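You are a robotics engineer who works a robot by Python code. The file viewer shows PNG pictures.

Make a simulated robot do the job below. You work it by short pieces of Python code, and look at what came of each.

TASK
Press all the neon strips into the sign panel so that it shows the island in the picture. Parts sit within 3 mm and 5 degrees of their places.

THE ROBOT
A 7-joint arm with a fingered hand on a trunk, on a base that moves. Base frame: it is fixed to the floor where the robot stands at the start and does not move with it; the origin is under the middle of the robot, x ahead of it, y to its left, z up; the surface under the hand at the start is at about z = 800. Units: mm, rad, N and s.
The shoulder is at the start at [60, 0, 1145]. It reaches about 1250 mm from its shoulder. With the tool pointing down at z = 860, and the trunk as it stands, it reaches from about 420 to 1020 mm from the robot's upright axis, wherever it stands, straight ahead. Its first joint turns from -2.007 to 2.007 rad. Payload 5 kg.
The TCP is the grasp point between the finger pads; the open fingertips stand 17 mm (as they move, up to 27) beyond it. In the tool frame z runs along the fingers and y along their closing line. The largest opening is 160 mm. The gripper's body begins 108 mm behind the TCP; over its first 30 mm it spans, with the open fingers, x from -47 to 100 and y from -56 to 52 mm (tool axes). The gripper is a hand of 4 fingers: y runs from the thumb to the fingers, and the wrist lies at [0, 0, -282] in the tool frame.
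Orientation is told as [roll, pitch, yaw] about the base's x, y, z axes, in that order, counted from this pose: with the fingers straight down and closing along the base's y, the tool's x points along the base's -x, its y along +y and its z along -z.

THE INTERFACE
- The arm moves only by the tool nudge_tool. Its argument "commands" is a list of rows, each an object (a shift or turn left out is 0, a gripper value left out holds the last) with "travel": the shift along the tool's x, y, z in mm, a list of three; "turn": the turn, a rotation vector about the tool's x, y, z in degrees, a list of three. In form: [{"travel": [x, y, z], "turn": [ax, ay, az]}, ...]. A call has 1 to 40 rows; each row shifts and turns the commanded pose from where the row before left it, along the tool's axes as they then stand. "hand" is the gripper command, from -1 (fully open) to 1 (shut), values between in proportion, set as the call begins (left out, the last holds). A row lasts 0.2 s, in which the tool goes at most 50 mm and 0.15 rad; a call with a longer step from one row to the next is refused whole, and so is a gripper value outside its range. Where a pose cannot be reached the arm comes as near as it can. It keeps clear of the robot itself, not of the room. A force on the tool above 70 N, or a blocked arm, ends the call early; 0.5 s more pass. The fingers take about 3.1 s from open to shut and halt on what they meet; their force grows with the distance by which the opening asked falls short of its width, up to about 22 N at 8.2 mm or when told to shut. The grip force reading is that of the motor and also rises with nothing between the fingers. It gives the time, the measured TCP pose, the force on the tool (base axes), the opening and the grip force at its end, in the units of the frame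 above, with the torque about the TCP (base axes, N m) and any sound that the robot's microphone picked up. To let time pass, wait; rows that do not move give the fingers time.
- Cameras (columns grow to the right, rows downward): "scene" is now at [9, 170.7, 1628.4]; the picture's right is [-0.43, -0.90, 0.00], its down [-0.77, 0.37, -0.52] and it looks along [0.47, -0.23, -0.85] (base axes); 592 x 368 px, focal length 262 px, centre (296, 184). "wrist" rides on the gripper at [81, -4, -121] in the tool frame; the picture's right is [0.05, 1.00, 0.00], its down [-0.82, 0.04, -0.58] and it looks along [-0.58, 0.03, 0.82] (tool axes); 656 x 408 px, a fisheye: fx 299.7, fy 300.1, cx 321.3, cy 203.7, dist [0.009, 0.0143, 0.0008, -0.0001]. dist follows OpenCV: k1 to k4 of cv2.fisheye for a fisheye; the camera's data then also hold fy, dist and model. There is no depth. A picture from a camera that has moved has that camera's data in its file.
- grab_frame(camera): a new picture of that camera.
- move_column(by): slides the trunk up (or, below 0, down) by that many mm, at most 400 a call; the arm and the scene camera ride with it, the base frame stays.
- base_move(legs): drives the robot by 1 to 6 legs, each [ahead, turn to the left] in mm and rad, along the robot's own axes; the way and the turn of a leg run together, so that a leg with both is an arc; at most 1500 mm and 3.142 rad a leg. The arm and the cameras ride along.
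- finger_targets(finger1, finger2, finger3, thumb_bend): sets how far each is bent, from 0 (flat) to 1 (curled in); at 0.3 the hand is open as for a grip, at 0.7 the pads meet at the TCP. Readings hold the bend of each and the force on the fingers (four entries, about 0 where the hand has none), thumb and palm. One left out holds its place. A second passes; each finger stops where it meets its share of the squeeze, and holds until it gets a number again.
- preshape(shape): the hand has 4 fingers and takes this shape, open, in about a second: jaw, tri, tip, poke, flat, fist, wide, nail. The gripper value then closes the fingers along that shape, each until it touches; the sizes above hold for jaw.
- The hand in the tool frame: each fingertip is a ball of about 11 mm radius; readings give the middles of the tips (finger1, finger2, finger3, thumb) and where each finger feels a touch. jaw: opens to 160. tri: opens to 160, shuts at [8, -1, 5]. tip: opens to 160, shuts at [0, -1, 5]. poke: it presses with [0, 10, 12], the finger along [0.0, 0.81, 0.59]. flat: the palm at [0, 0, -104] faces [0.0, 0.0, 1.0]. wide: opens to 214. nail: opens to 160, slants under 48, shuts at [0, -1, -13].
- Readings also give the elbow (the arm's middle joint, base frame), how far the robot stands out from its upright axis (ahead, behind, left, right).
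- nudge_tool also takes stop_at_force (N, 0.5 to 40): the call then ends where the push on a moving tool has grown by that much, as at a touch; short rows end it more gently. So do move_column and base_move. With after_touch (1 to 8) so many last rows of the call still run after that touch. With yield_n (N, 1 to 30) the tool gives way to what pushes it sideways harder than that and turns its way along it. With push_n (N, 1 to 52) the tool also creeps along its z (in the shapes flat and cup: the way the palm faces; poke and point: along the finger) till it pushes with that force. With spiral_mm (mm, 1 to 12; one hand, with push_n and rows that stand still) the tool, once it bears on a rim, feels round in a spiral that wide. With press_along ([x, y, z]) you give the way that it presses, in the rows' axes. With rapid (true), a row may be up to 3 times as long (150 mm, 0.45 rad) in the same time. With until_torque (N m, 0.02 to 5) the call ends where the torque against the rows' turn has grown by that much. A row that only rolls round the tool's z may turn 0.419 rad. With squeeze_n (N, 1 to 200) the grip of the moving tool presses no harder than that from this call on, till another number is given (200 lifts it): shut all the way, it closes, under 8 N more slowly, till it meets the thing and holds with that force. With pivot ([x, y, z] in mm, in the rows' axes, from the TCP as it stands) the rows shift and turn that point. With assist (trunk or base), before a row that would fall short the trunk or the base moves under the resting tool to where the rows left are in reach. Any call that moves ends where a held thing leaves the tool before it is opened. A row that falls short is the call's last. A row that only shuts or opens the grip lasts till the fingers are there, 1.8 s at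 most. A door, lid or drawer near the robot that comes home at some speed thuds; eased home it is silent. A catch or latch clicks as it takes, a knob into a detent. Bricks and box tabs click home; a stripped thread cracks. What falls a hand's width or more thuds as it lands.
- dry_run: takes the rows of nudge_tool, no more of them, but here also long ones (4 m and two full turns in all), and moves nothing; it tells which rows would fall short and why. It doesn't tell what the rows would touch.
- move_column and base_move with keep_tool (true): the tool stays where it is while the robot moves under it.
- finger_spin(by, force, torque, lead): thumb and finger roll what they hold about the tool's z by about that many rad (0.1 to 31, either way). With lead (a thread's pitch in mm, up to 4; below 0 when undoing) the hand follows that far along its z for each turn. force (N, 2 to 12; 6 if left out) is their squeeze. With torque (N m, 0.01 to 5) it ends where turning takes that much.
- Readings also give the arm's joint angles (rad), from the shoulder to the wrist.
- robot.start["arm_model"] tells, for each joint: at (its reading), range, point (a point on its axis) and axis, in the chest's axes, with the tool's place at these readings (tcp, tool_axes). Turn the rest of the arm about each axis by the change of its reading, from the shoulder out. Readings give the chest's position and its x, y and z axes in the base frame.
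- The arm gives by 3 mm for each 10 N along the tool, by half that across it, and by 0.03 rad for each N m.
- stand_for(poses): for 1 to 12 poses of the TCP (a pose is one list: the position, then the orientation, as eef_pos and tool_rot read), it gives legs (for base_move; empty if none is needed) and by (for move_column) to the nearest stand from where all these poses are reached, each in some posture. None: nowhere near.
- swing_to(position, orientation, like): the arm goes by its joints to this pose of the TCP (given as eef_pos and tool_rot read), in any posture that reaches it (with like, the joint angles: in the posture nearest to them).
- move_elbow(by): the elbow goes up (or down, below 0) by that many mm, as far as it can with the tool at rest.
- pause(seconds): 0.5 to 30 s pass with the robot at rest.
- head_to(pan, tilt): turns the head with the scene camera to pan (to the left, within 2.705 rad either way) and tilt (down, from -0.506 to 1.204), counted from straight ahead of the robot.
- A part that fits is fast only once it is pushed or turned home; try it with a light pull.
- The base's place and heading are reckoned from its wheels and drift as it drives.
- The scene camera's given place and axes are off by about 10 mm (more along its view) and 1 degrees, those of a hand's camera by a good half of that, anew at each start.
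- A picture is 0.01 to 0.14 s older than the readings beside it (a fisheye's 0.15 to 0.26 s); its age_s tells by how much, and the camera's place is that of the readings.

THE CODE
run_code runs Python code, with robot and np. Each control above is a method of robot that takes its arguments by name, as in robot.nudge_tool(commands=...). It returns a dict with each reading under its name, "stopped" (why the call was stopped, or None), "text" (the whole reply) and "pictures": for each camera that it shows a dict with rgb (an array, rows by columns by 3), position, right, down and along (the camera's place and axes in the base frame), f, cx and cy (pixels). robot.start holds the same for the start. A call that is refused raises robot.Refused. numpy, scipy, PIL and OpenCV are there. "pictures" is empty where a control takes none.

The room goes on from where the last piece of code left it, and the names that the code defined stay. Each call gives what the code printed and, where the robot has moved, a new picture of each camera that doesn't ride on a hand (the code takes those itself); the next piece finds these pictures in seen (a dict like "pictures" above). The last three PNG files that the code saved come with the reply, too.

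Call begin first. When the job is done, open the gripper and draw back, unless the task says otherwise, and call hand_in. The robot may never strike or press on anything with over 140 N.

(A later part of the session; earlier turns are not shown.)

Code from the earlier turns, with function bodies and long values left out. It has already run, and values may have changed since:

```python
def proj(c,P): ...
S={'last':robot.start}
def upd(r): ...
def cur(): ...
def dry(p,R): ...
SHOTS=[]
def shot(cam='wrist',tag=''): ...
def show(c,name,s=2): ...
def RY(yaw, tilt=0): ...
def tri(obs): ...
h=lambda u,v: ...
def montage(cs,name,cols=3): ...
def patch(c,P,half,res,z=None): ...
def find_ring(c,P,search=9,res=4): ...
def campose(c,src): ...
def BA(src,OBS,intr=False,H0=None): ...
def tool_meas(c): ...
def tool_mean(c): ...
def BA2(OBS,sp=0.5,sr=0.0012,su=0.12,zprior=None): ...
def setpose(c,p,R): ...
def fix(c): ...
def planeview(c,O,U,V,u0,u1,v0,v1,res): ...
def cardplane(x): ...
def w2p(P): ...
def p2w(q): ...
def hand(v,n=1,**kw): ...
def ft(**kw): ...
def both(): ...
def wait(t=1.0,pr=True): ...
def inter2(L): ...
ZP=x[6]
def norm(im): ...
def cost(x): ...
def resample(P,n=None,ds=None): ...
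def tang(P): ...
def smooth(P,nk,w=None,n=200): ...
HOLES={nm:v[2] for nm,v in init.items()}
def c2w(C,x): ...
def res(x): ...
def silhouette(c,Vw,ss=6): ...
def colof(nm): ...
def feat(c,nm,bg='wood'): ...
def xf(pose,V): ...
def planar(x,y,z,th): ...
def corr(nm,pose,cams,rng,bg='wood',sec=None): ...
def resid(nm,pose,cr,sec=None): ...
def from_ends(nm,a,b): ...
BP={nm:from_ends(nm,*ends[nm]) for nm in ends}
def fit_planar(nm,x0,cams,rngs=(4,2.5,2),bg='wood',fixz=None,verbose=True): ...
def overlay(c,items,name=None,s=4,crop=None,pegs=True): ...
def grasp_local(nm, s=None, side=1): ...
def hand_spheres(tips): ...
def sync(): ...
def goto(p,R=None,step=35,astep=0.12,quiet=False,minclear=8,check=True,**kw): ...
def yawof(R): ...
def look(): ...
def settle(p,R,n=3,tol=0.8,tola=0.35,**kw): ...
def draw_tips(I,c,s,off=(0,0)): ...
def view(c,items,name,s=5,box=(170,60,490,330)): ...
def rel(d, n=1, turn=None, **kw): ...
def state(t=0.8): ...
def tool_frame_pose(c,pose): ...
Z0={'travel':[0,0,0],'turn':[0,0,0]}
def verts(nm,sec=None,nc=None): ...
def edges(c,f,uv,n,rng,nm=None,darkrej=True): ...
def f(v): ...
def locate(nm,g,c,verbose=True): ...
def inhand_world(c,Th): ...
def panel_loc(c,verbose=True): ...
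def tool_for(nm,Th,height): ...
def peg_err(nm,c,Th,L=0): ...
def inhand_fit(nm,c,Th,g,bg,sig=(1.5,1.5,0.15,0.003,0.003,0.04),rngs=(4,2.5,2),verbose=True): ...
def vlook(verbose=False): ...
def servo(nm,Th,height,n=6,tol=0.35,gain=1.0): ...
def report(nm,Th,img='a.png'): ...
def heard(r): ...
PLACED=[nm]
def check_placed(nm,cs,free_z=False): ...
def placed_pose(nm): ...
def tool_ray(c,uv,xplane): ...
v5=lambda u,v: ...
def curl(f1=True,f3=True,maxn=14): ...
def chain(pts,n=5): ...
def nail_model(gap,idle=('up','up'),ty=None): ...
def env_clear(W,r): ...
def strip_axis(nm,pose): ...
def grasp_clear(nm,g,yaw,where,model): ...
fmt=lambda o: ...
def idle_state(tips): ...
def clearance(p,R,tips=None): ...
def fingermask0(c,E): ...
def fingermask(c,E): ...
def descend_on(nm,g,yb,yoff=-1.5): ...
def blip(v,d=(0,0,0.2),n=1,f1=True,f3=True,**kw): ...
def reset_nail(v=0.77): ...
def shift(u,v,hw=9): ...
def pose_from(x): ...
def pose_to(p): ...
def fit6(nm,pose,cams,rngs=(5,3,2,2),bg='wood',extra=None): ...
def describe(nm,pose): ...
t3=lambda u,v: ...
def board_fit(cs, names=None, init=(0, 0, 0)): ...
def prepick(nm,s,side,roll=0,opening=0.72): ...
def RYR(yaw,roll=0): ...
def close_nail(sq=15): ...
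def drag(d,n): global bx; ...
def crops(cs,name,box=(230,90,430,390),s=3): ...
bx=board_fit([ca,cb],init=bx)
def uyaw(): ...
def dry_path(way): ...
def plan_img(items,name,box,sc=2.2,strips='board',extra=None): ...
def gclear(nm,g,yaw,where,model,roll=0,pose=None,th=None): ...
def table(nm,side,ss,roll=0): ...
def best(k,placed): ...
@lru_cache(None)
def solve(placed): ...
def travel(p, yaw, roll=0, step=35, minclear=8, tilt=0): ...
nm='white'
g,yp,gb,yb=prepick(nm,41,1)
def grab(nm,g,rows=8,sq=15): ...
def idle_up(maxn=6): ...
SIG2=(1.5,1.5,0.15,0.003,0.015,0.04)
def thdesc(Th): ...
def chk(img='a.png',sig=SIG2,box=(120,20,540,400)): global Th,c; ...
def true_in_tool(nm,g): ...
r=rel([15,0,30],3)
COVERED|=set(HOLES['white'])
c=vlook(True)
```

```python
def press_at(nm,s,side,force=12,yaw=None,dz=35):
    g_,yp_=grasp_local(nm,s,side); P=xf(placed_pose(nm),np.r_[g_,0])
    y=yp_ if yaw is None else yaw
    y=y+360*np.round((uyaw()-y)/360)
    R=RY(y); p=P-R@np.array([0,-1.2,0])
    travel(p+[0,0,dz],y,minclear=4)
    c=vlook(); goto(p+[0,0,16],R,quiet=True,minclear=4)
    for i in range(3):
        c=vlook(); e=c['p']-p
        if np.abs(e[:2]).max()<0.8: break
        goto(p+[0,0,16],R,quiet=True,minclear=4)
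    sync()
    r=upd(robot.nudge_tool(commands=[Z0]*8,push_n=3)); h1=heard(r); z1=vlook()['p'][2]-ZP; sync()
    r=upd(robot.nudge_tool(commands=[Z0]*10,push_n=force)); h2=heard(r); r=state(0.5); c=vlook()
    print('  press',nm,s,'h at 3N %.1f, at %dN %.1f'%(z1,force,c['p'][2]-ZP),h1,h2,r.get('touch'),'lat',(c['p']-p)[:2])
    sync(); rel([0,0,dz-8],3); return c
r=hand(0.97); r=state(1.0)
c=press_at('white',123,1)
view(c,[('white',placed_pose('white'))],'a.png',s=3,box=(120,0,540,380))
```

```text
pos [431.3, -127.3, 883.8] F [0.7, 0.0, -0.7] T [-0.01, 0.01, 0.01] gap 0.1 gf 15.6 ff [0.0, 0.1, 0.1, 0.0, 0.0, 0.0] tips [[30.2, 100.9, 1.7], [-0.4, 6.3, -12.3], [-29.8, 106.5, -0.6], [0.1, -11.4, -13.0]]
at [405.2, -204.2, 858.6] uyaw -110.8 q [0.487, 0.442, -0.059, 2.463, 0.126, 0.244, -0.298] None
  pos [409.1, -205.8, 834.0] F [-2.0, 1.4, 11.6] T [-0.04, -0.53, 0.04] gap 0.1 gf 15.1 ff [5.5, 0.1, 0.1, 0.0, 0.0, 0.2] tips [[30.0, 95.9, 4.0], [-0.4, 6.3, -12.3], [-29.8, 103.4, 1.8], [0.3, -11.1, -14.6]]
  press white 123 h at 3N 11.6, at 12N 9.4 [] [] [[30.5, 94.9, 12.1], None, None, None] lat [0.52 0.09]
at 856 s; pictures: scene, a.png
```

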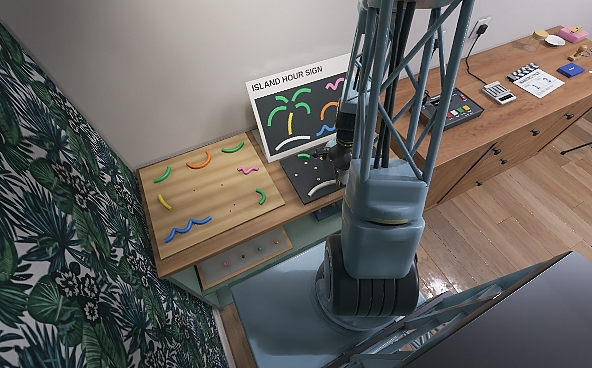

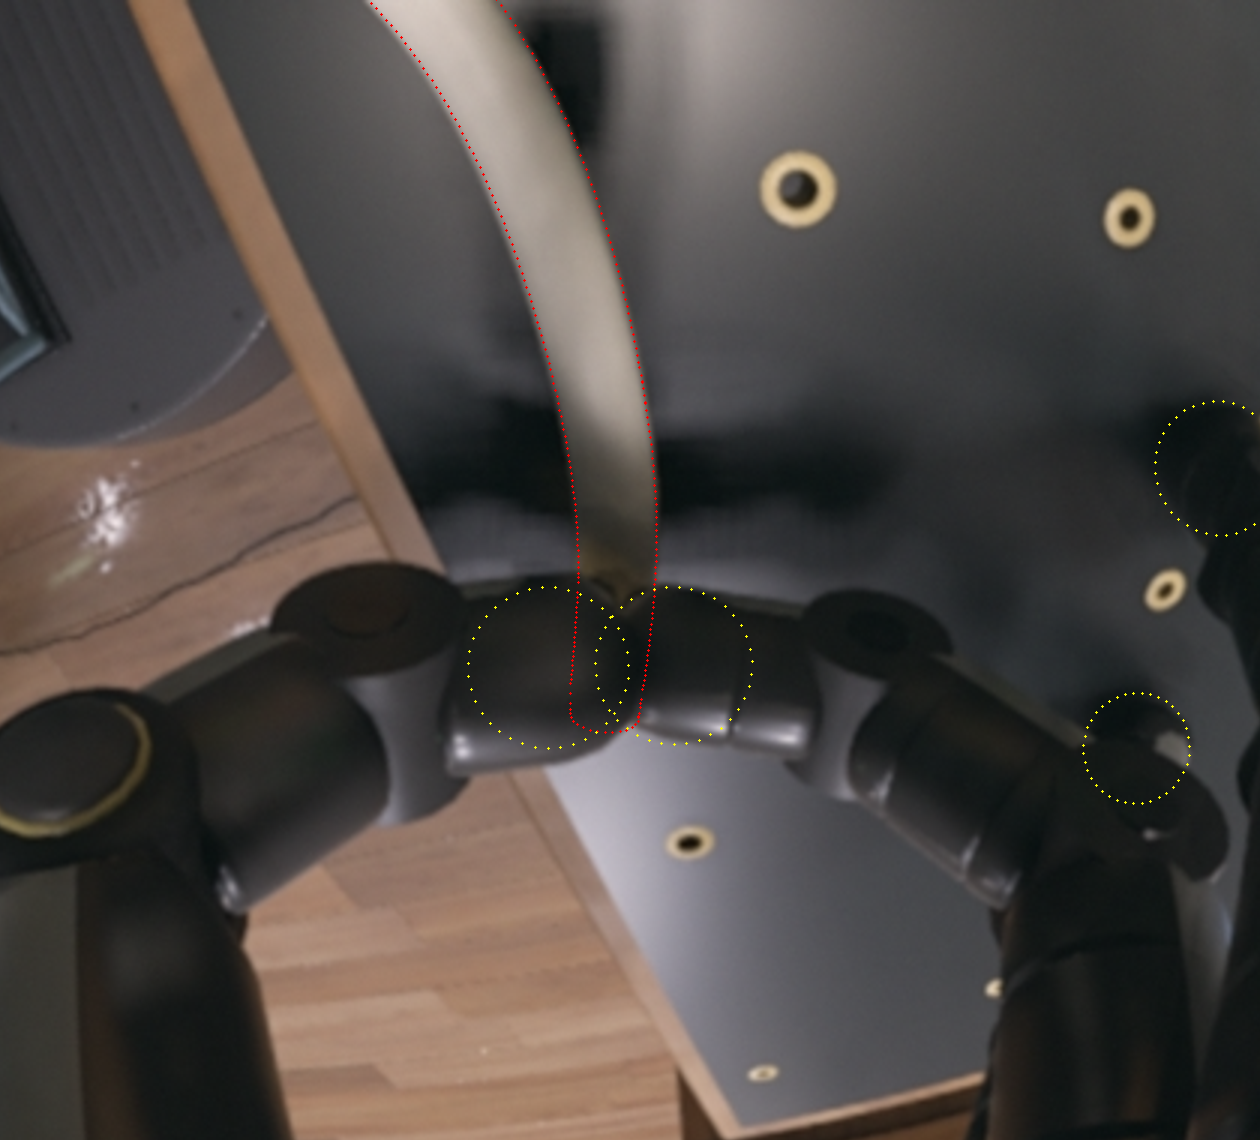

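```python
r=hand(0.72); rel([10,0,45],3)
travel([480,60,910],-130)
reset_nail(0.72)
nm='yellow'; g,yp,gb,yb=prepick(nm,36,-1)
travel(gb+[-10,-25,85],yb)
c=look(); bx=board_fit([c],init=bx); g,yp,gb,yb=prepick(nm,36,-1)
print(clearance(gb,RY(yb)))
overlay(c,[(k,planar(*BP[k])) for k in BP if k not in PLACED],'a.png',s=2)
```

```text
at [482.3, 58.3, 905.5] uyaw -130.1 q [-0.318, 0.367, -0.195, 2.393, 0.175, 0.414, 0.672] None
yellow grasp [595.41 370.43 812.  ] yawp 165.8 yawb -158.0 pick {} place {}
at [587.9, 341.4, 890.3] uyaw -158.3 q [-0.805, 0.654, -0.302, 1.885, 0.312, 0.668, 1.501] None
  board shift [-1.77 -1.95  0.09] mad 0.45 {'blue': 177, 'orange': 306, 'yellow': 181, 'glong': 155}
yellow grasp [595.17 367.84 812.  ] yawp 165.8 yawb -157.9 pick {} place {}
{'left': np.float64(12.118385725328608), 'back': np.float64(120.93195750692576), 'card': np.float64(254.84774209765845)}
at 871 s; pictures: scene, a.png
```

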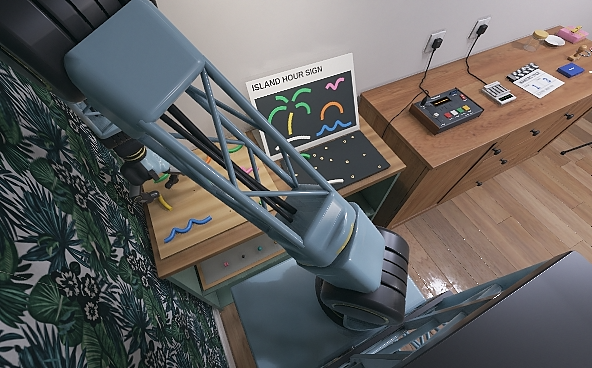

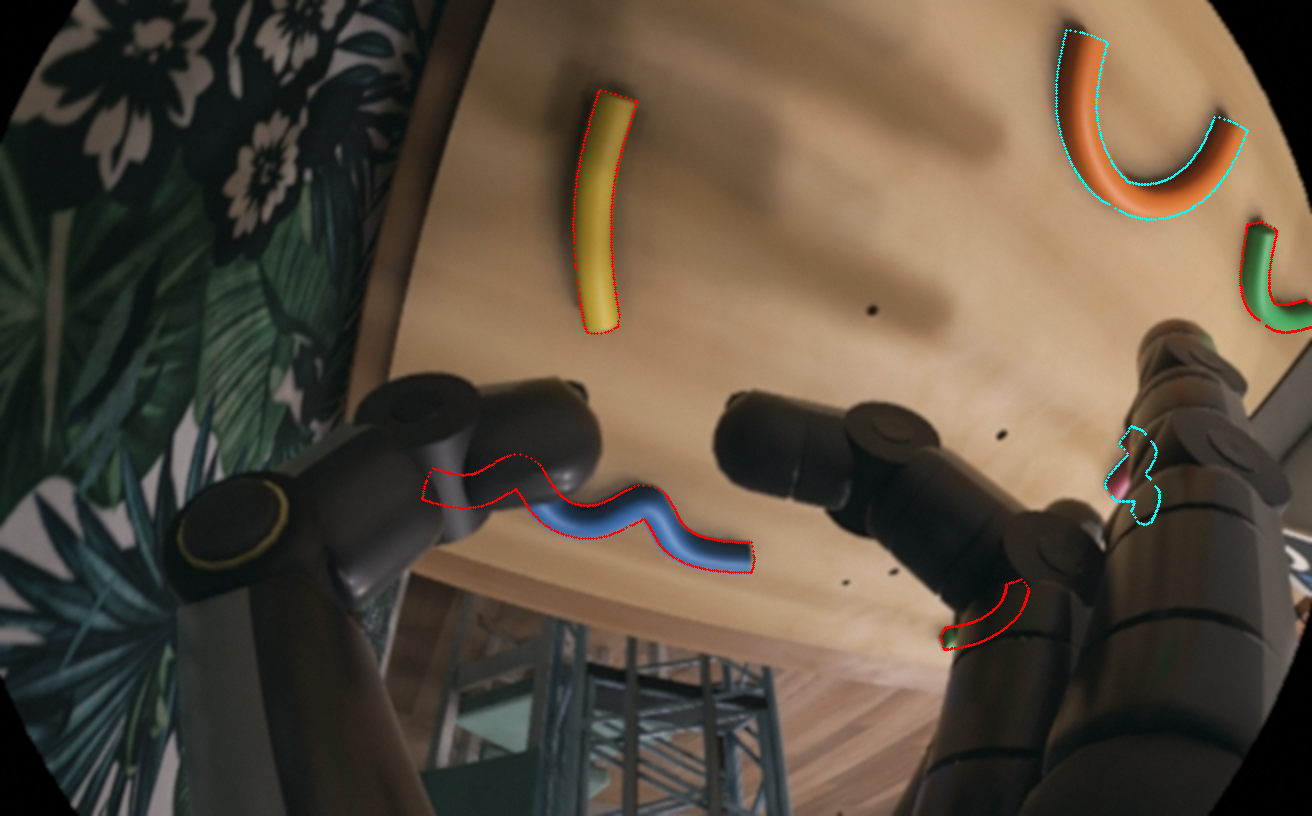

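```python
print(S['last']['elbow'],S['last']['stands out'])
r=goto(gb+[0,0,55],RY(yb),step=5,stop_at_force=5)
print(r['elbow'],r['stands out'],r['joint angles'])
c=look(); show(c,'a.png')
```

```text
[302.5, 233.0, 1518.6] [691.0, 310.0, 432.0, 350.0]
t 872.9 pos [595.6, 371.4, 868.2] rot [-0.002, -0.002, -2.76] F [0.6, 0.5, 0.2] T [-0.01, 0.04, 0.01] gap 22.6 gf 0.0 stop None {}
[311.2, 257.1, 1495.9] [697.0, 310.0, 460.0, 350.0] [-0.827, 0.712, -0.291, 1.84, 0.325, 0.639, 1.529]
at 873 s; pictures: scene, a.png
```

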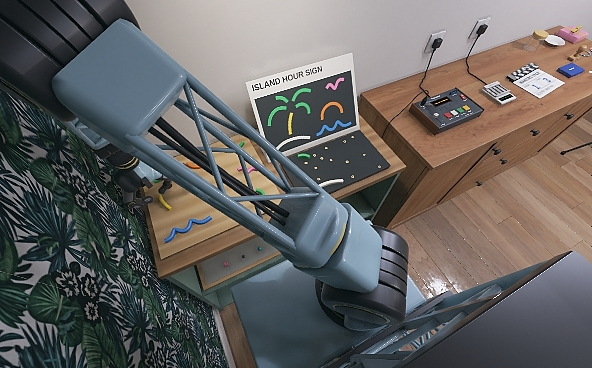

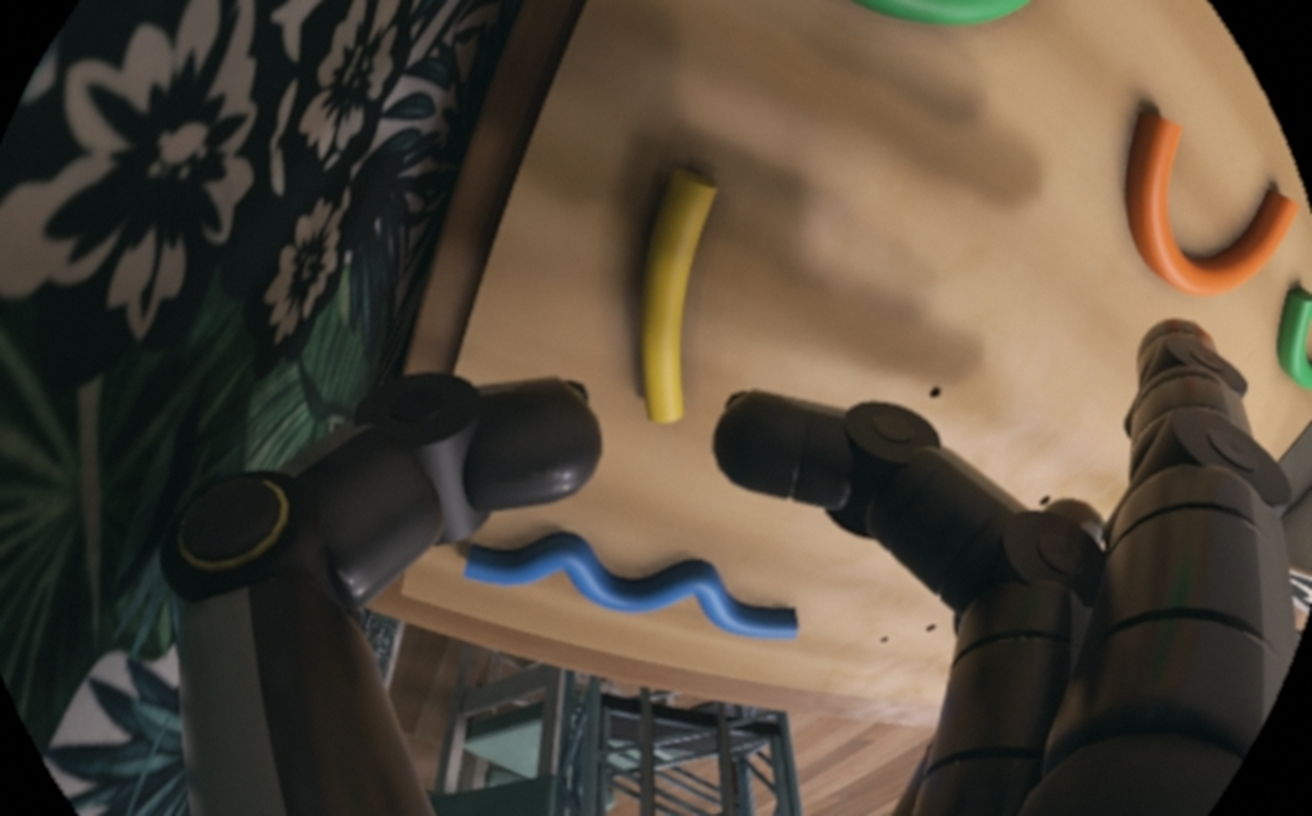

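```python
print(len(SHOTS))
cA,cB=fix(SHOTS[-2]),fix(SHOTS[-1]); print(cA['p'],cB['p'],cA['position'],cB['position'])
import cv2
def wv(c,y):
    X,Z=np.meshgrid(np.arange(590,720,1.),np.arange(830,950,1.)); P=np.c_[X.ravel(),np.full(X.size,y),Z.ravel()]
    uv=proj(c,P).astype(np.float32); im=cv2.remap(c['rgb'].astype(np.float32).mean(2),uv[:,0].reshape(X.shape),uv[:,1].reshape(X.shape),cv2.INTER_LINEAR,borderValue=-1)
    ok=(im>=0)&(np.hypot(uv[:,0]-321,uv[:,1]-204).reshape(X.shape)<325)
    return im,ok
for y in range(440,490,4):
    a,oa=wv(cA,y); b,ob=wv(cB,y); m=oa&ob
    a=a-cv2.GaussianBlur(a,(0,0),8); b=b-cv2.GaussianBlur(b,(0,0),8); m=cv2.erode(m.astype(np.uint8),np.ones((13,13)))>0
    print(y,m.sum(),'%.3f'%np.corrcoef(a[m],b[m])[0,1])
print(S['last']['finger forces'])
```

```text
208
[587.24 342.28 891.22] [594.39 370.75 867.54] [ 658.6   377.48 1000.33] [663.74 405.97 977.93]
440 5588 0.013
444 5370 -0.024
448 5116 0.050
452 4844 0.349
456 4536 0.822
460 4247 0.815
464 3980 0.484
468 3724 0.260
472 3474 0.176
476 3231 0.066
480 2987 -0.060
484 2753 -0.104
488 2528 -0.171
[0.0, 0.0, 0.0, 0.0, 0.0, 0.0]
at 873 s; pictures: none, as the robot has not moved
```

```python
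c=look(); bx=board_fit([c],init=bx); g,yp,gb,yb=prepick(nm,25,-1)
r=goto(gb+[0,-2,50],RY(yb),step=8); print(r['stands out'])
r=hand(0.75); r=state(0.6); print(r['stands out'])
c,x_=descend_on(nm,g,yb,yoff=-1.5); print(S['last']['stands out'])
view(c,[(nm,planar(*x_))],'a.png',s=3,box=(60,60,490,380))
```

```text
board shift [-2.75 -1.51  0.1 ] mad 0.41 {'blue': 273, 'orange': 304, 'yellow': 171, 'gmid': 40, 'glong': 72}
yellow grasp [584.1  363.78 812.  ] yawp 169.5 yawb -154.3 pick {} place {}
t 874.7 pos [585.1, 360.8, 862.3] rot [0.005, 0.006, -2.683] F [-0.5, 0.9, 0.6] T [-0.01, 0.0, 0.04] gap 22.6 gf 0.1 stop None {}
[684.0, 310.0, 449.0, 350.0]
  pos [584.7, 361.0, 862.4] F [-0.1, 0.4, 0.4] T [-0.02, 0.03, 0.01] gap 19.6 gf 0.1 ff [0.1, 0.0, 0.0, 0.1, 0.0, 0.1] tips [[30.5, 125.2, -14.4], [0.5, 20.1, -11.9], [-30.0, 122.9, -12.9], [0.4, -23.4, -13.0]]
[683.0, 310.0, 448.0, 350.0]
  pose [598.29 367.   812.    35.93] grasp point in tool [ 1.09 -2.23 50.62]
  pose [598.52 367.35 812.    36.46] grasp point in tool [ 1.83  0.04 31.37]
  pose [598.72 366.01 812.    36.47] grasp point in tool [-0.74 -2.99 14.82]
  pose [598.69 366.02 812.    36.46] grasp point in tool [-0.78 -3.02 14.92]
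  pos [585.5, 362.0, 813.5] F [0.1, -0.7, 1.2] T [-0.01, 0.0, -0.03] gap 19.7 gf 0.0 ff [0.0, 0.1, 0.1, 0.1, 0.1, 0.0] tips [[30.5, 125.2, -14.4], [0.5, 20.1, -11.9], [-30.1, 124.1, -15.2], [0.4, -23.4, -13.0]]
  pose [597.53 365.82 812.    36.26] grasp point in tool [-0.43 -0.95  1.31]
  pos [586.6, 362.8, 810.6] F [0.1, -0.5, 3.3] T [0.0, 0.02, -0.04] gap 20.4 gf 0.0 ff [0.1, 2.1, 0.0, 0.0, 1.6, 0.1] tips [[30.5, 125.2, -14.4], [0.5, 20.1, -11.9], [-30.1, 124.1, -15.2], [0.7, -23.2, -14.1]]
[None, [0.2, 18.3, -2.6], None, [-0.1, -22.3, -2.0]]
  pose [598.52 367.1  812.    36.27] grasp point in tool [-0.14 -1.16 -1.82]
[685.0, 310.0, 450.0, 350.0]
at 885 s; pictures: scene, a.png
```

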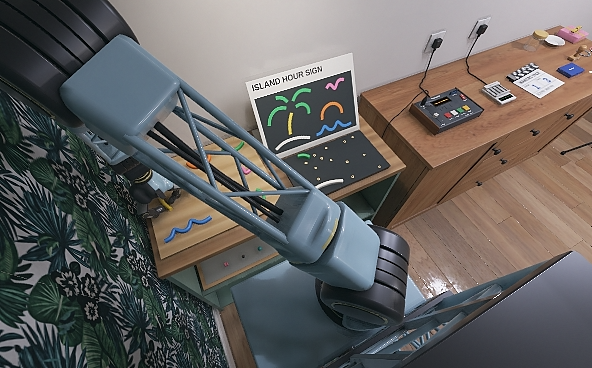

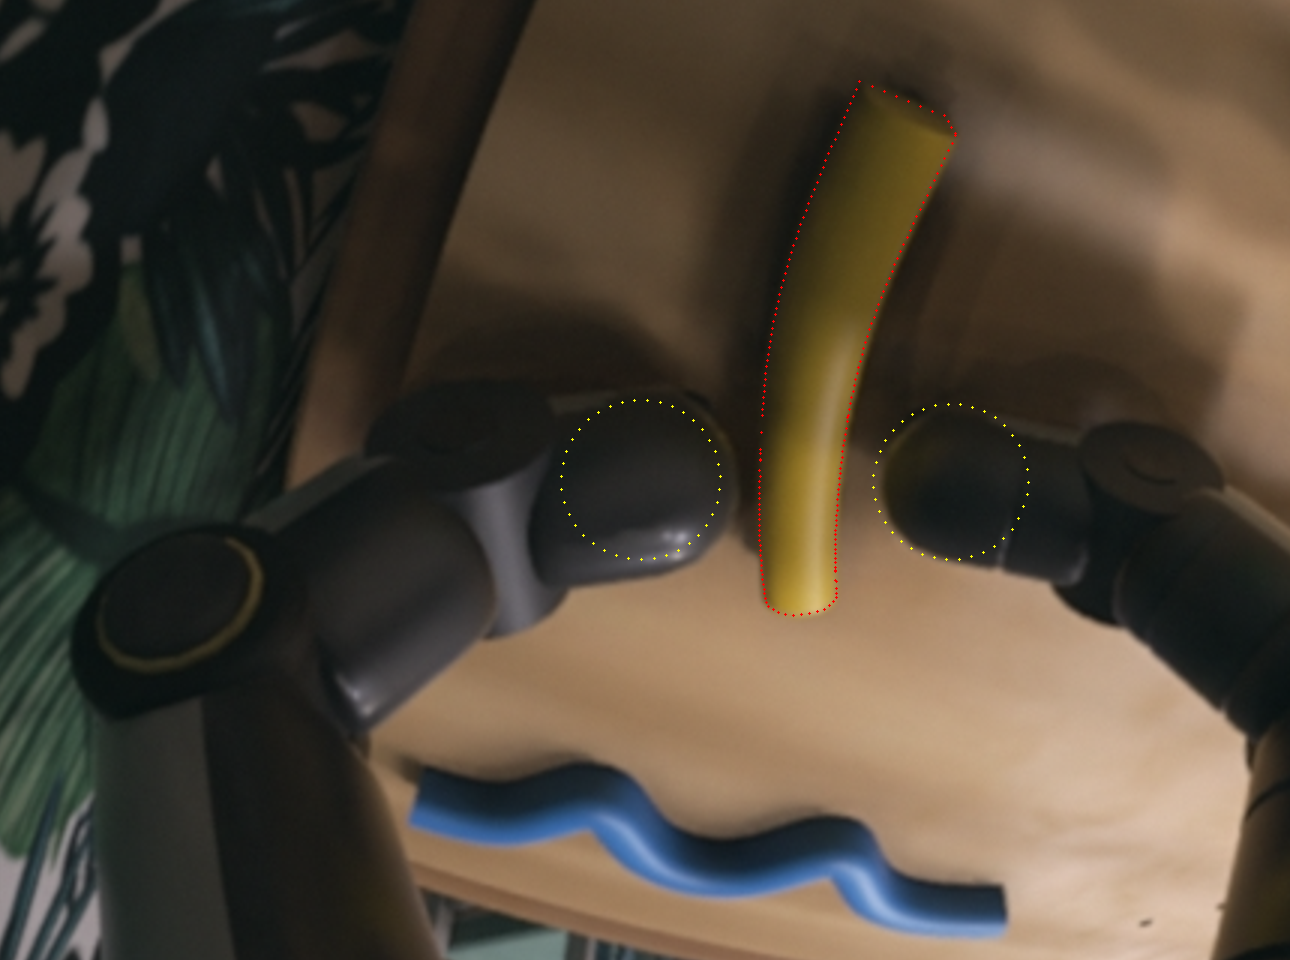

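```python
def lift_check(nm,g,c1,Th,box=(170,40,490,360)):
    r=rel([0,0,24],3); print(r['stopped'],r['contact_force'],r['finger forces'])
    idle_up()
    c2=look(); Th2=inhand_fit(nm,c2,Th,g,'wood',sig=SIG2); thdesc(Th2)
    view(c1,[(nm,inhand_world(c1,Th))],'a.png',s=3,box=box)
    view(c2,[(nm,inhand_world(c2,Th2))],'b.png',s=3,box=box)
    return Th2
c1,x_,Th=grab(nm,g,rows=7); print(S['last'].get('touch'))
Th=lift_check(nm,g,c1,Th)
```

```text
closed: gap 5.7 ff [3.8, 10.5, 3.5, 0.0, 11.7, 0.0] tips [[29.8, 114.9, -7.6], [0.4, 12.2, -12.0], [-30.0, 115.4, -7.2], [-0.2, -15.9, -13.8]] F [0.2, -1.2, 7.2] None
  pose [597.72 366.27 812.    36.5 ] grasp point in tool [-1.54 -1.46 -0.3 ]
[[29.3, 111.8, 2.2], [0.5, 4.3, -10.5], [-30.4, 112.9, 3.0], [0.2, -6.7, -10.1]]
None [-1.0, 0.5, 0.1] [0.1, 11.0, 0.0, 0.1, 11.1, 0.1]
idle 5 [0.03, 0.74, 0.03, 0.59] [[29.5, 122.1, -11.9], [0.4, 12.2, -12.0], [-30.4, 121.5, -12.3], [-0.2, -15.9, -13.8]] [0.1, 10.9, 0.0, 0.0, 11.1, 0.0] 10.6
  in hand: n 87 mad 0.22 shift [ 1.08  0.16 -0.01] turn [ 0.01 -2.08  0.32] grow 0.20
  strip up in tool [-0.03 -0.02  1.  ] g [-0.75 -1.31 -0.32]
at 895 s; pictures: scene, a.png, b.png
```

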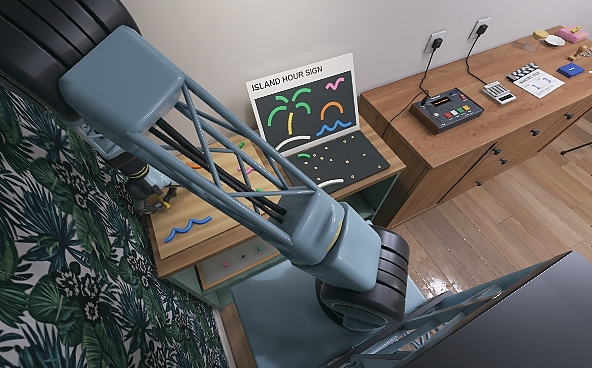

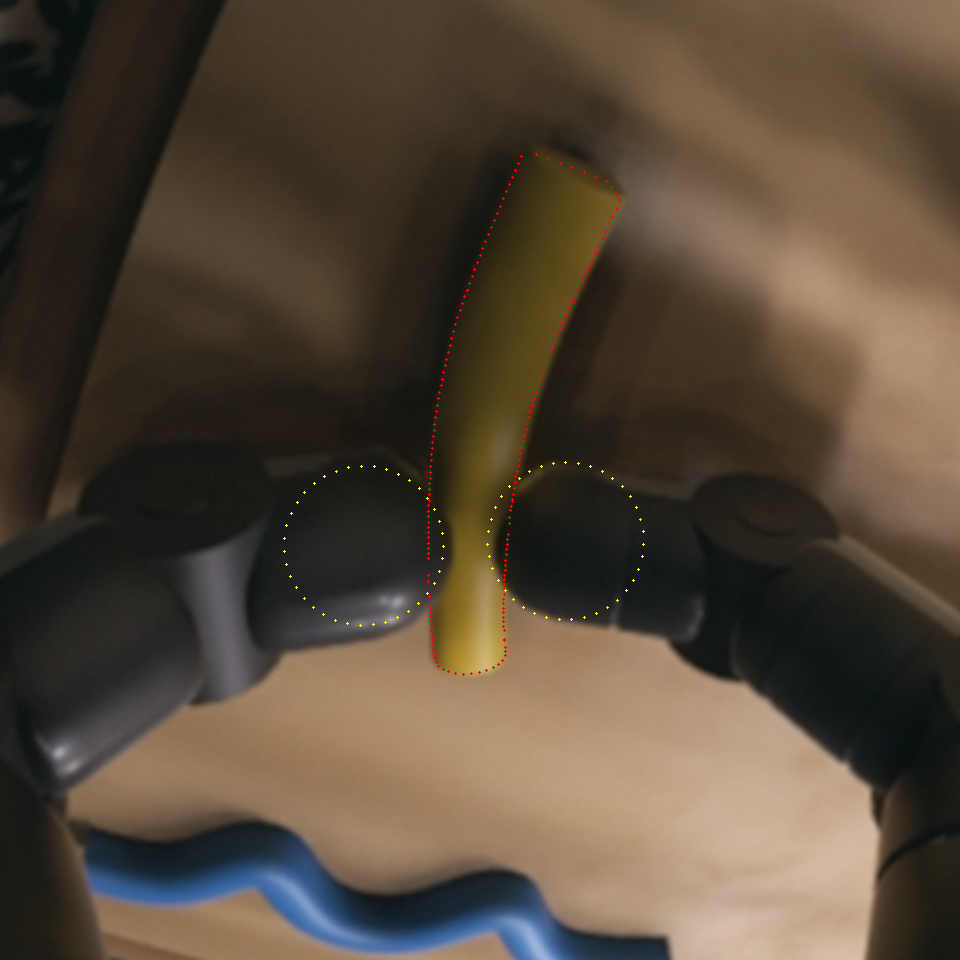

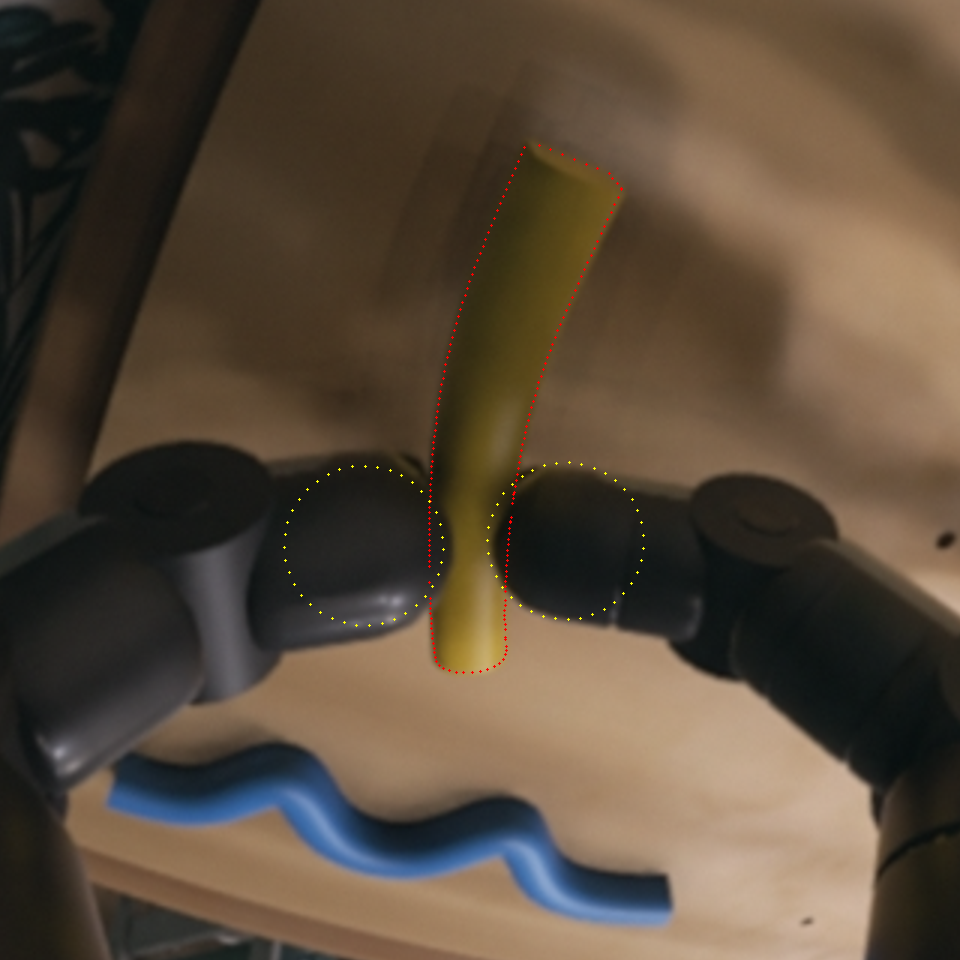

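```python
Th0=tool_frame_pose(c1,planar(*x_))
sync(); rel([0,-15,65],4)
for i in range(3):
    r=upd(robot.finger_targets(finger1=0.0,finger3=0.0))
    if max(r['bend'][0],r['bend'][2])<0.015: break
print(r['bend'])
travel([490,100,905],-175,step=25)
p,R=tool_for(nm,Th0,45); print(p,yawof(R))
travel(p+[0,0,30],yp-360,step=25)
goto(p,R,step=15)
c=panel_loc(look()); Th=inhand_fit(nm,c,Th0,g,'panel',sig=(1.5,1.5,0.15,0.003,0.008,0.04)); thdesc(Th)
view(c,[(nm,inhand_world(c,Th))],'a.png',s=3,box=(120,20,540,400))
```

```text
[0.03, 0.74, 0.03, 0.59]
at [492.2, 95.8, 902.8] uyaw -175.0 q [-0.571, 0.403, -0.391, 2.368, 0.365, 0.421, 1.356] None
[ 461.28 -158.02  869.27] 169.41568506892895
at [460.5, -158.4, 899.2] uyaw -190.5 q [-0.019, 0.408, -0.44, 2.395, 0.44, 0.407, 0.956] None
t 905.7 pos [462.7, -159.0, 870.5] rot [0.028, 0.003, 2.957] F [-0.8, 1.3, -0.7] T [-0.03, -0.03, 0.01] gap 126.9 gf 10.1 stop None {}
  rings [1, 5, 6, 7, 9, 10, 11] rms 0.08 corr [-0.12 -0.08 -0.11] [ 0.06 -0.01 -0.01]
  in hand: n 120 mad 0.19 shift [ 1.25  0.08 -0.04] turn [ 0.02 -0.22  0.33] grow 0.88
  strip up in tool [-0.   -0.02  1.  ] g [-0.32 -1.39 -0.34]
at 906 s; pictures: scene, a.png
```

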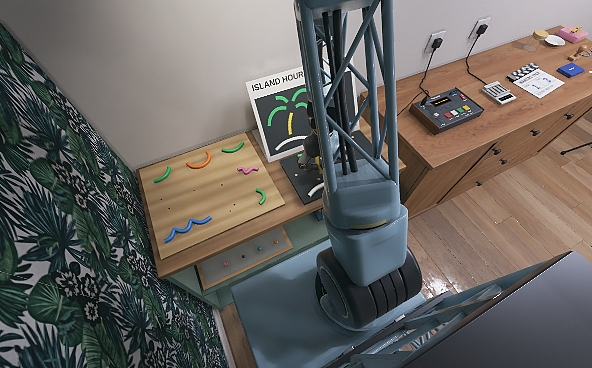

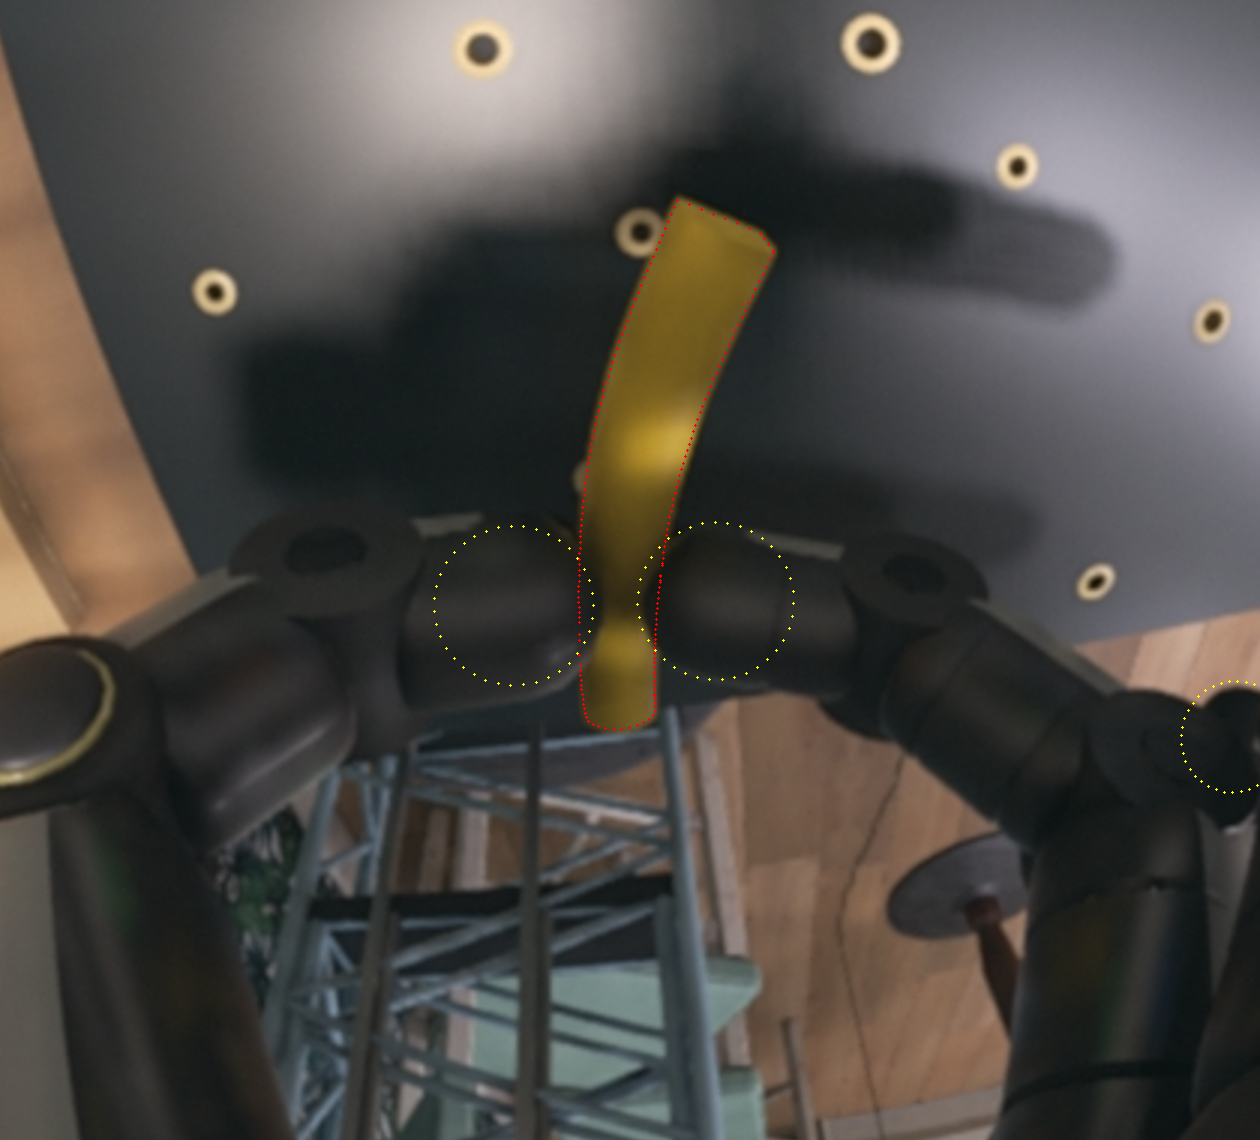

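```python
SIG3=(1.5,1.5,0.15,0.003,0.008,0.04)
def approach(h=13):
    global Th,c
    p,R=tool_for(nm,Th,22); goto(p,R,step=10,quiet=True,minclear=3)
    c=panel_loc(look()); Th=inhand_fit(nm,c,Th,g,'panel',sig=SIG3); thdesc(Th)
    c=servo(nm,Th,h); print(S['last']['joint angles'],S['last']['fingertips'])
def push(f,rows=8,d=(0,0,0)):
    sync(); r=rel(d,rows,push_n=f); h_=heard(r); r2=state(0.6); h_+=heard(r2)
    print('  push',f,r['stopped'],'mean',r2['mean force'],h_); return np.array(r2['mean force']),h_
approach()
F,h_=push(3,8); e=chk(sig=SIG3)
```

```text
rings [1, 5, 6, 7, 9, 10, 11] rms 0.07 corr [0.47 0.56 0.31] [ 0.08 -0.03 -0.02]
  in hand: n 119 mad 0.26 shift [-0.   -0.15 -0.04] turn [ 0.01 -0.27  0.31] grow 0.89
  strip up in tool [-0.01 -0.03  1.  ] g [-0.36 -1.54 -0.38]
  servo 0 peg err [-0.75 -1.3  -0.79 -1.41] h 21.3 ang [ 0.35  0.15 -0.14]
  servo 1 peg err [-0.69  0.55 -0.73  0.42] h 12.7 ang [ 0.34  0.17 -0.15]
  servo 2 peg err [ 0.35 -0.08  0.31 -0.21] h 12.6 ang [-0.34 -0.11 -0.14]
  servo 3 peg err [0.44 0.07 0.53 0.38] h 13.4 ang [-0.1   0.36  0.36]
  servo 4 peg err [ 0.53 -0.38  0.49 -0.51] h 13.0 ang [ 0.13 -0.28 -0.16]
  servo 5 peg err [ 0.62 -0.35  0.58 -0.47] h 13.0 ang [ 0.13 -0.28 -0.15]
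[0.105, 0.532, -0.288, 2.405, 0.546, 0.241, 0.86] [[29.5, 122.1, -11.9], [0.4, 12.2, -12.0], [-30.4, 121.5, -12.3], [-0.2, -15.9, -13.8]]
  pos [460.2, -158.5, 830.5] F [0.5, 0.9, 0.1] T [-0.01, 0.03, -0.01] gap 126.5 gf 10.3 ff [0.0, 10.9, 0.1, 0.0, 11.0, 0.1] tips [[29.5, 122.1, -11.9], [0.4, 12.2, -12.0], [-30.4, 121.5, -12.3], [-0.2, -15.9, -13.8]]
  push 3 None mean [-0.45, -0.37, 0.13] []
  in hand: n 130 mad 0.20 shift [-0.06  0.18  0.01] turn [ 0.03  0.38 -0.16] grow 0.84
  strip up in tool [-0.   -0.03  1.  ] g [-0.37 -1.37 -0.37]
  peg err [ 0.16 -0.    0.17  0.02] h [6.03 6.58] tcp [ 460.24 -157.72  830.37]
at 917 s; pictures: scene, a.png
```

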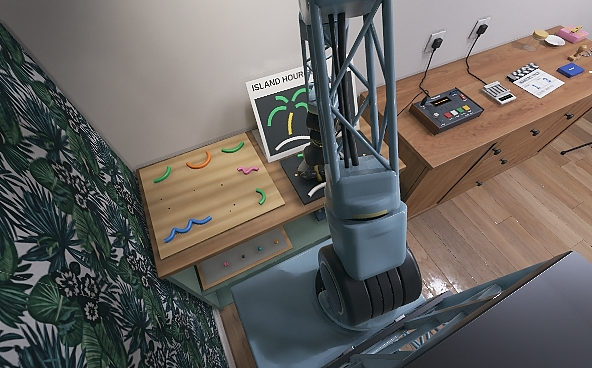

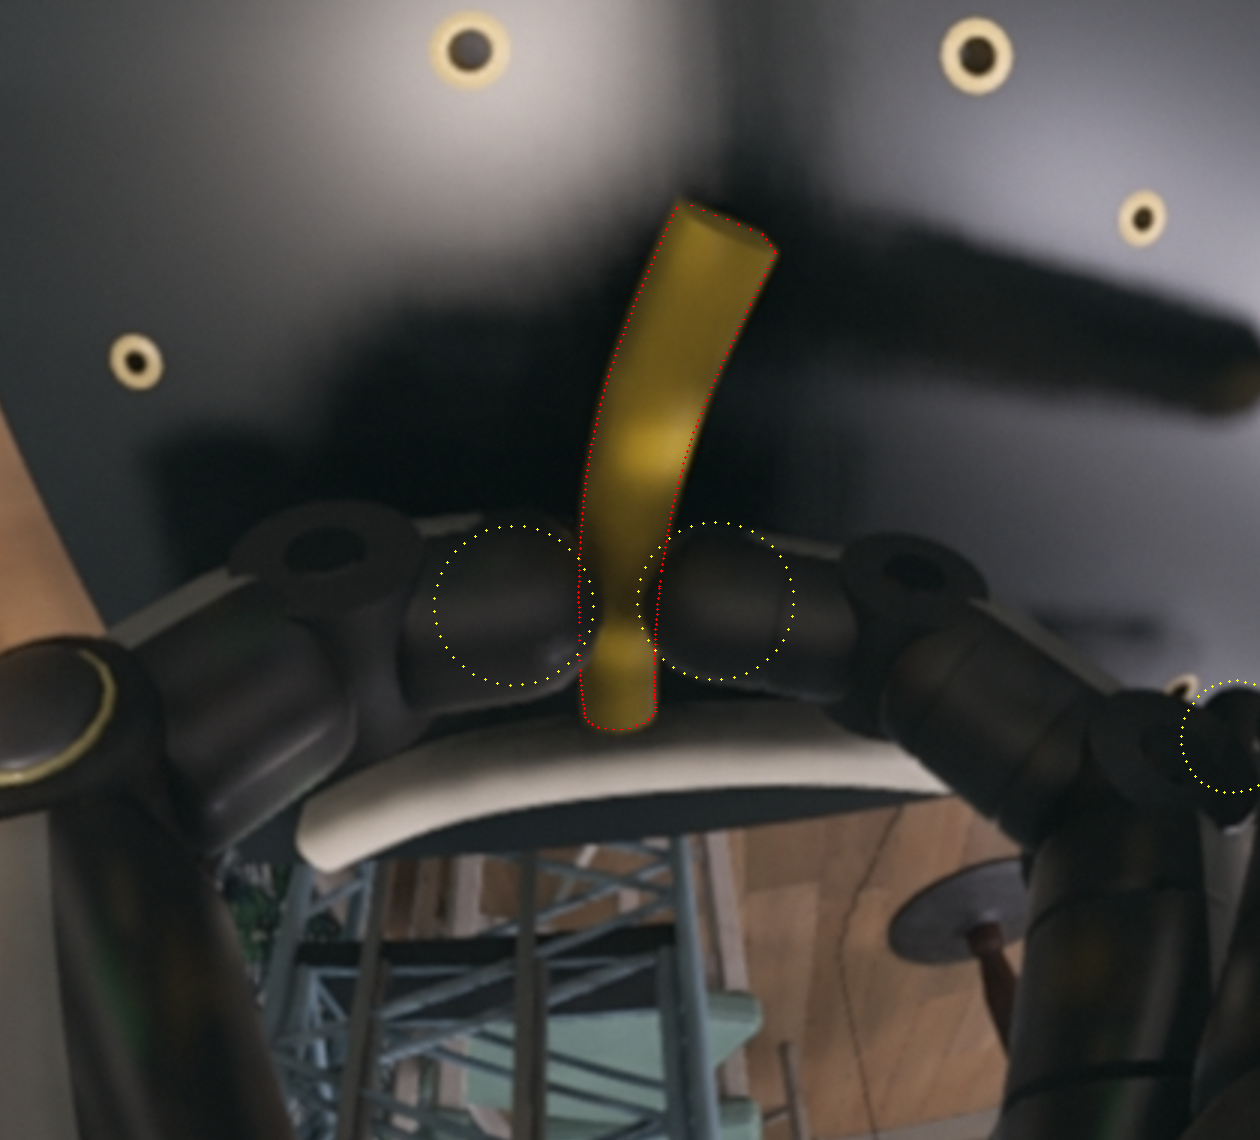

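```python
def home(maxn=5):
    snap=False
    F,h_=push(4,8); e=chk(None,SIG3); snap|=bool(h_)
    for i in range(maxn):
        if snap: break
        d=np.r_[np.clip(F[:2]*0.22,-0.7,0.7),0] if np.hypot(*F[:2])>1.0 else (0,0,0)
        F,h_=push(7 if i<2 else 10,10,d); e=chk(None,SIG3); snap|=bool(h_)
        if e[:,2].mean()+8>5.5 and i>=1: break
    return snap
print(home()); e=chk(sig=SIG3)
```

```text
pos [459.5, -158.5, 828.6] F [-3.0, 0.4, 3.8] T [-0.04, -0.04, -0.01] gap 126.4 gf 12.4 ff [0.0, 12.2, 0.0, 0.0, 12.4, 0.0] tips [[29.5, 122.1, -11.9], [0.4, 12.2, -12.0], [-30.4, 121.5, -12.3], [-0.2, -15.9, -13.8]]
  push 4 None mean [-3.02, 1.13, 3.69] []
  in hand: n 132 mad 0.20 shift [-0.29  0.04 -0.01] turn [0.02 0.1  0.07] grow 0.90
  strip up in tool [ 0.   -0.03  1.  ] g [-0.64 -1.33 -0.38]
  peg err [-0.63 -0.07 -0.64 -0.1 ] h [4.49 5.18] tcp [ 459.69 -157.82  828.86]
  pos [459.8, -157.8, 822.4] F [-0.7, 0.4, 6.6] T [-0.08, -0.01, -0.03] gap 126.0 gf 15.6 ff [0.0, 14.5, 0.0, 0.0, 15.4, 0.0] tips [[30.3, 121.5, -12.5], [0.4, 12.2, -12.0], [-29.5, 122.1, -13.0], [-0.2, -15.9, -13.8]]
  push 7 None mean [-0.77, 0.51, 7.06] ['heard: snap']
  in hand: n 127 mad 0.23 shift [-0.15  0.02 -0.06] turn [ 0.   -1.08  0.02] grow 0.72
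  strip up in tool [-0.02 -0.03  1.  ] g [-0.94 -1.31 -0.43]
  peg err [-1.34  0.05 -1.36 -0.03] h [-0.96 -1.26] tcp [ 459.44 -157.75  823.13]
True
  in hand: n 128 mad 0.21 shift [ 0.07 -0.01 -0.03] turn [ 0.01 -0.15  0.07] grow 0.72
  strip up in tool [-0.02 -0.03  1.  ] g [-0.9  -1.32 -0.46]
  peg err [-1.31  0.09 -1.35 -0.06] h [-0.9  -1.33] tcp [ 459.44 -157.74  823.12]
at 924 s; pictures: scene, a.png
```

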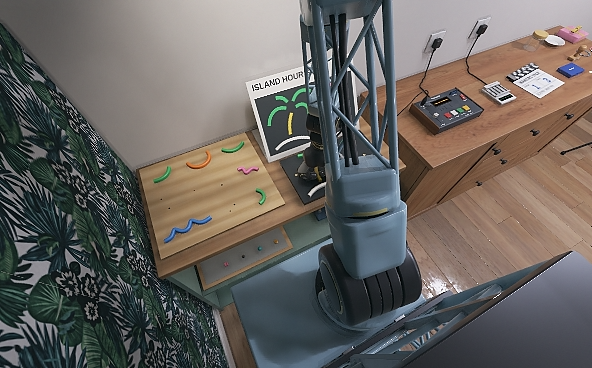

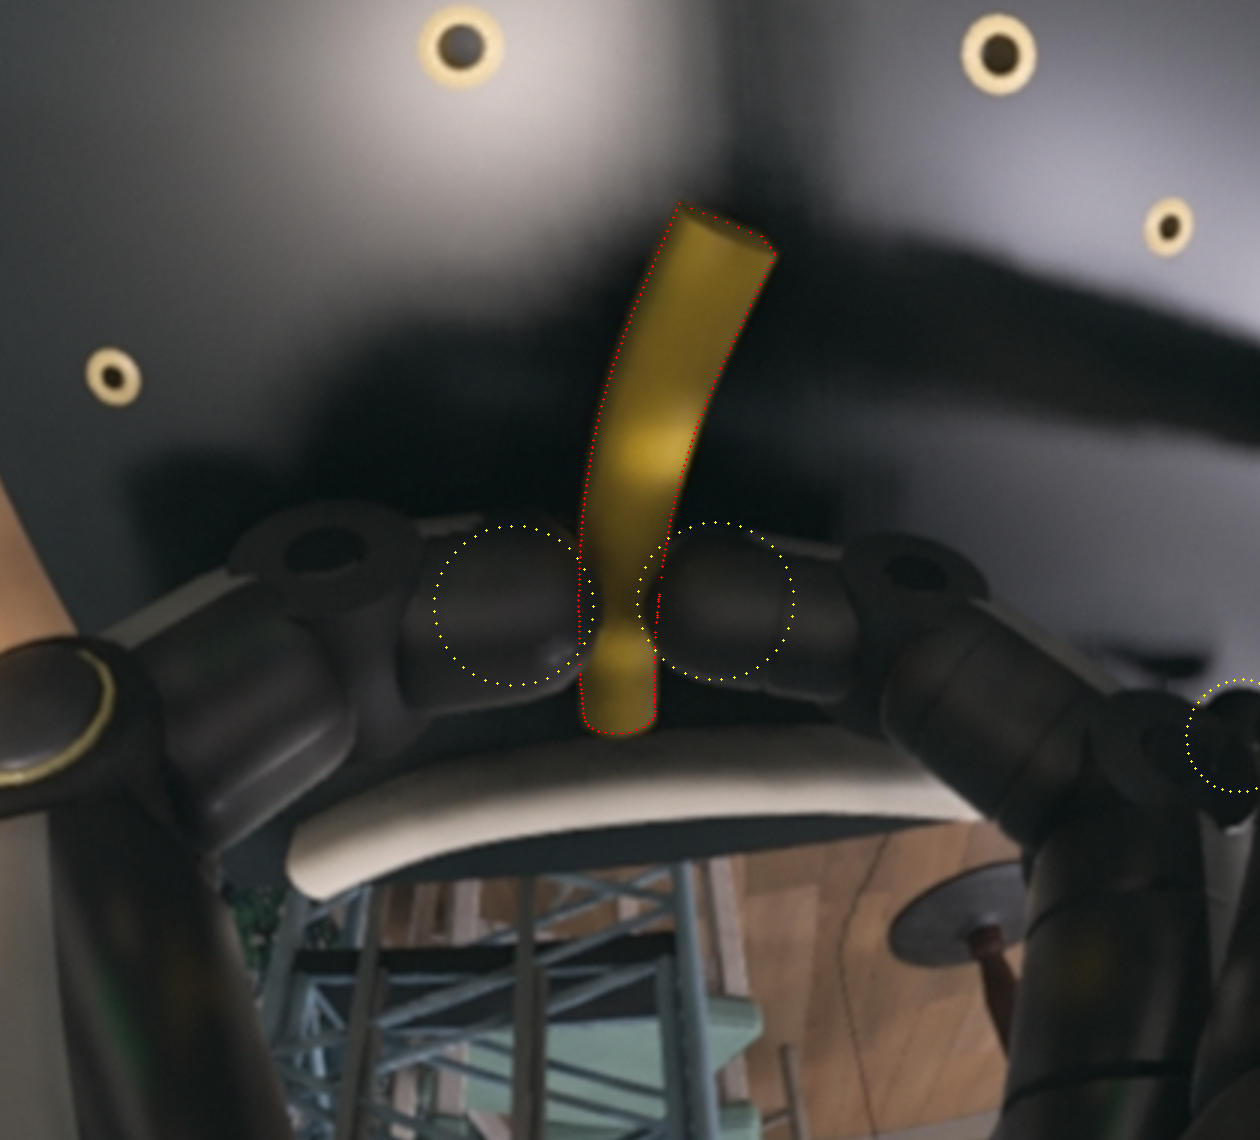

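```python
def finish(nm,g,away=(0,0,35)):
    push(11,6)
    sync()
    for i in range(8):
        rel([0,0,1.0],1); r=upd(robot.pause(seconds=0.8)); fz=r['mean force'][2]
        print('   pull',r['mean force'],heard(r),end='')
        if fz<-1.8 or (i>=5 and fz>-0.5): break
    print(); print('  strip in tool',true_in_tool(nm,g))
    sync(); rel([0,0,-1.0],2)
    r=hand(0.72,squeeze_n=15); r=state(0.6)
    sync(); r=rel([0,0,25],3); r=rel(away,3)
    if nm not in PLACED: PLACED.append(nm)
    COVERED.update(HOLES[nm])
    c=vlook(True)
    for k in PLACED:
        try: check_placed(k,[c])
        except Exception as ex: print(k,'not seen')
    overlay(c,[(k,placed_pose(k)) for k in PLACED],'a.png',s=2)
finish(nm,g)
```

```text
pos [459.8, -157.2, 822.3] F [0.7, 2.4, 9.8] T [-0.03, -0.02, 0.01] gap 126.0 gf 15.9 ff [0.0, 14.7, 0.0, 0.1, 17.7, 0.0] tips [[30.3, 121.5, -12.5], [-0.8, 12.6, -13.2], [-29.5, 122.1, -13.0], [0.4, -16.5, -15.2]]
  push 11 None mean [1.35, 2.57, 9.7] []
   pull [-0.1, 0.6, 7.49] []   pull [0.95, 2.57, 6.78] []   pull [-0.06, 0.55, 4.07] []   pull [0.01, 0.16, 2.03] []   pull [-0.11, -0.09, -1.2] []   pull [-0.38, 0.25, -1.08] []   pull [-0.41, 0.05, -2.02] []
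  strip in tool [ 0.32 -1.39  0.51]
  pos [459.5, -158.4, 824.9] F [0.2, 0.6, -0.3] T [-0.01, 0.02, 0.01] gap 22.0 gf 0.0 ff [0.1, 0.0, 0.0, 0.0, 0.0, 0.0] tips [[30.1, 123.9, -15.0], [0.3, 20.9, -11.6], [-30.1, 123.2, -13.0], [0.1, -23.8, -14.2]]
  rings [1, 5, 6, 7, 9, 10, 11] rms 0.08 corr [-0.14  0.53  0.69] [ 0.07 -0.02  0.02]
gsmall not seen
white offset [-1.25  2.48] dz 0.00 turn 0.97 n [45]
yellow offset [-1.23 -0.02] dz 0.00 turn 0.01 n [182]
at 942 s; pictures: scene, a.png
```

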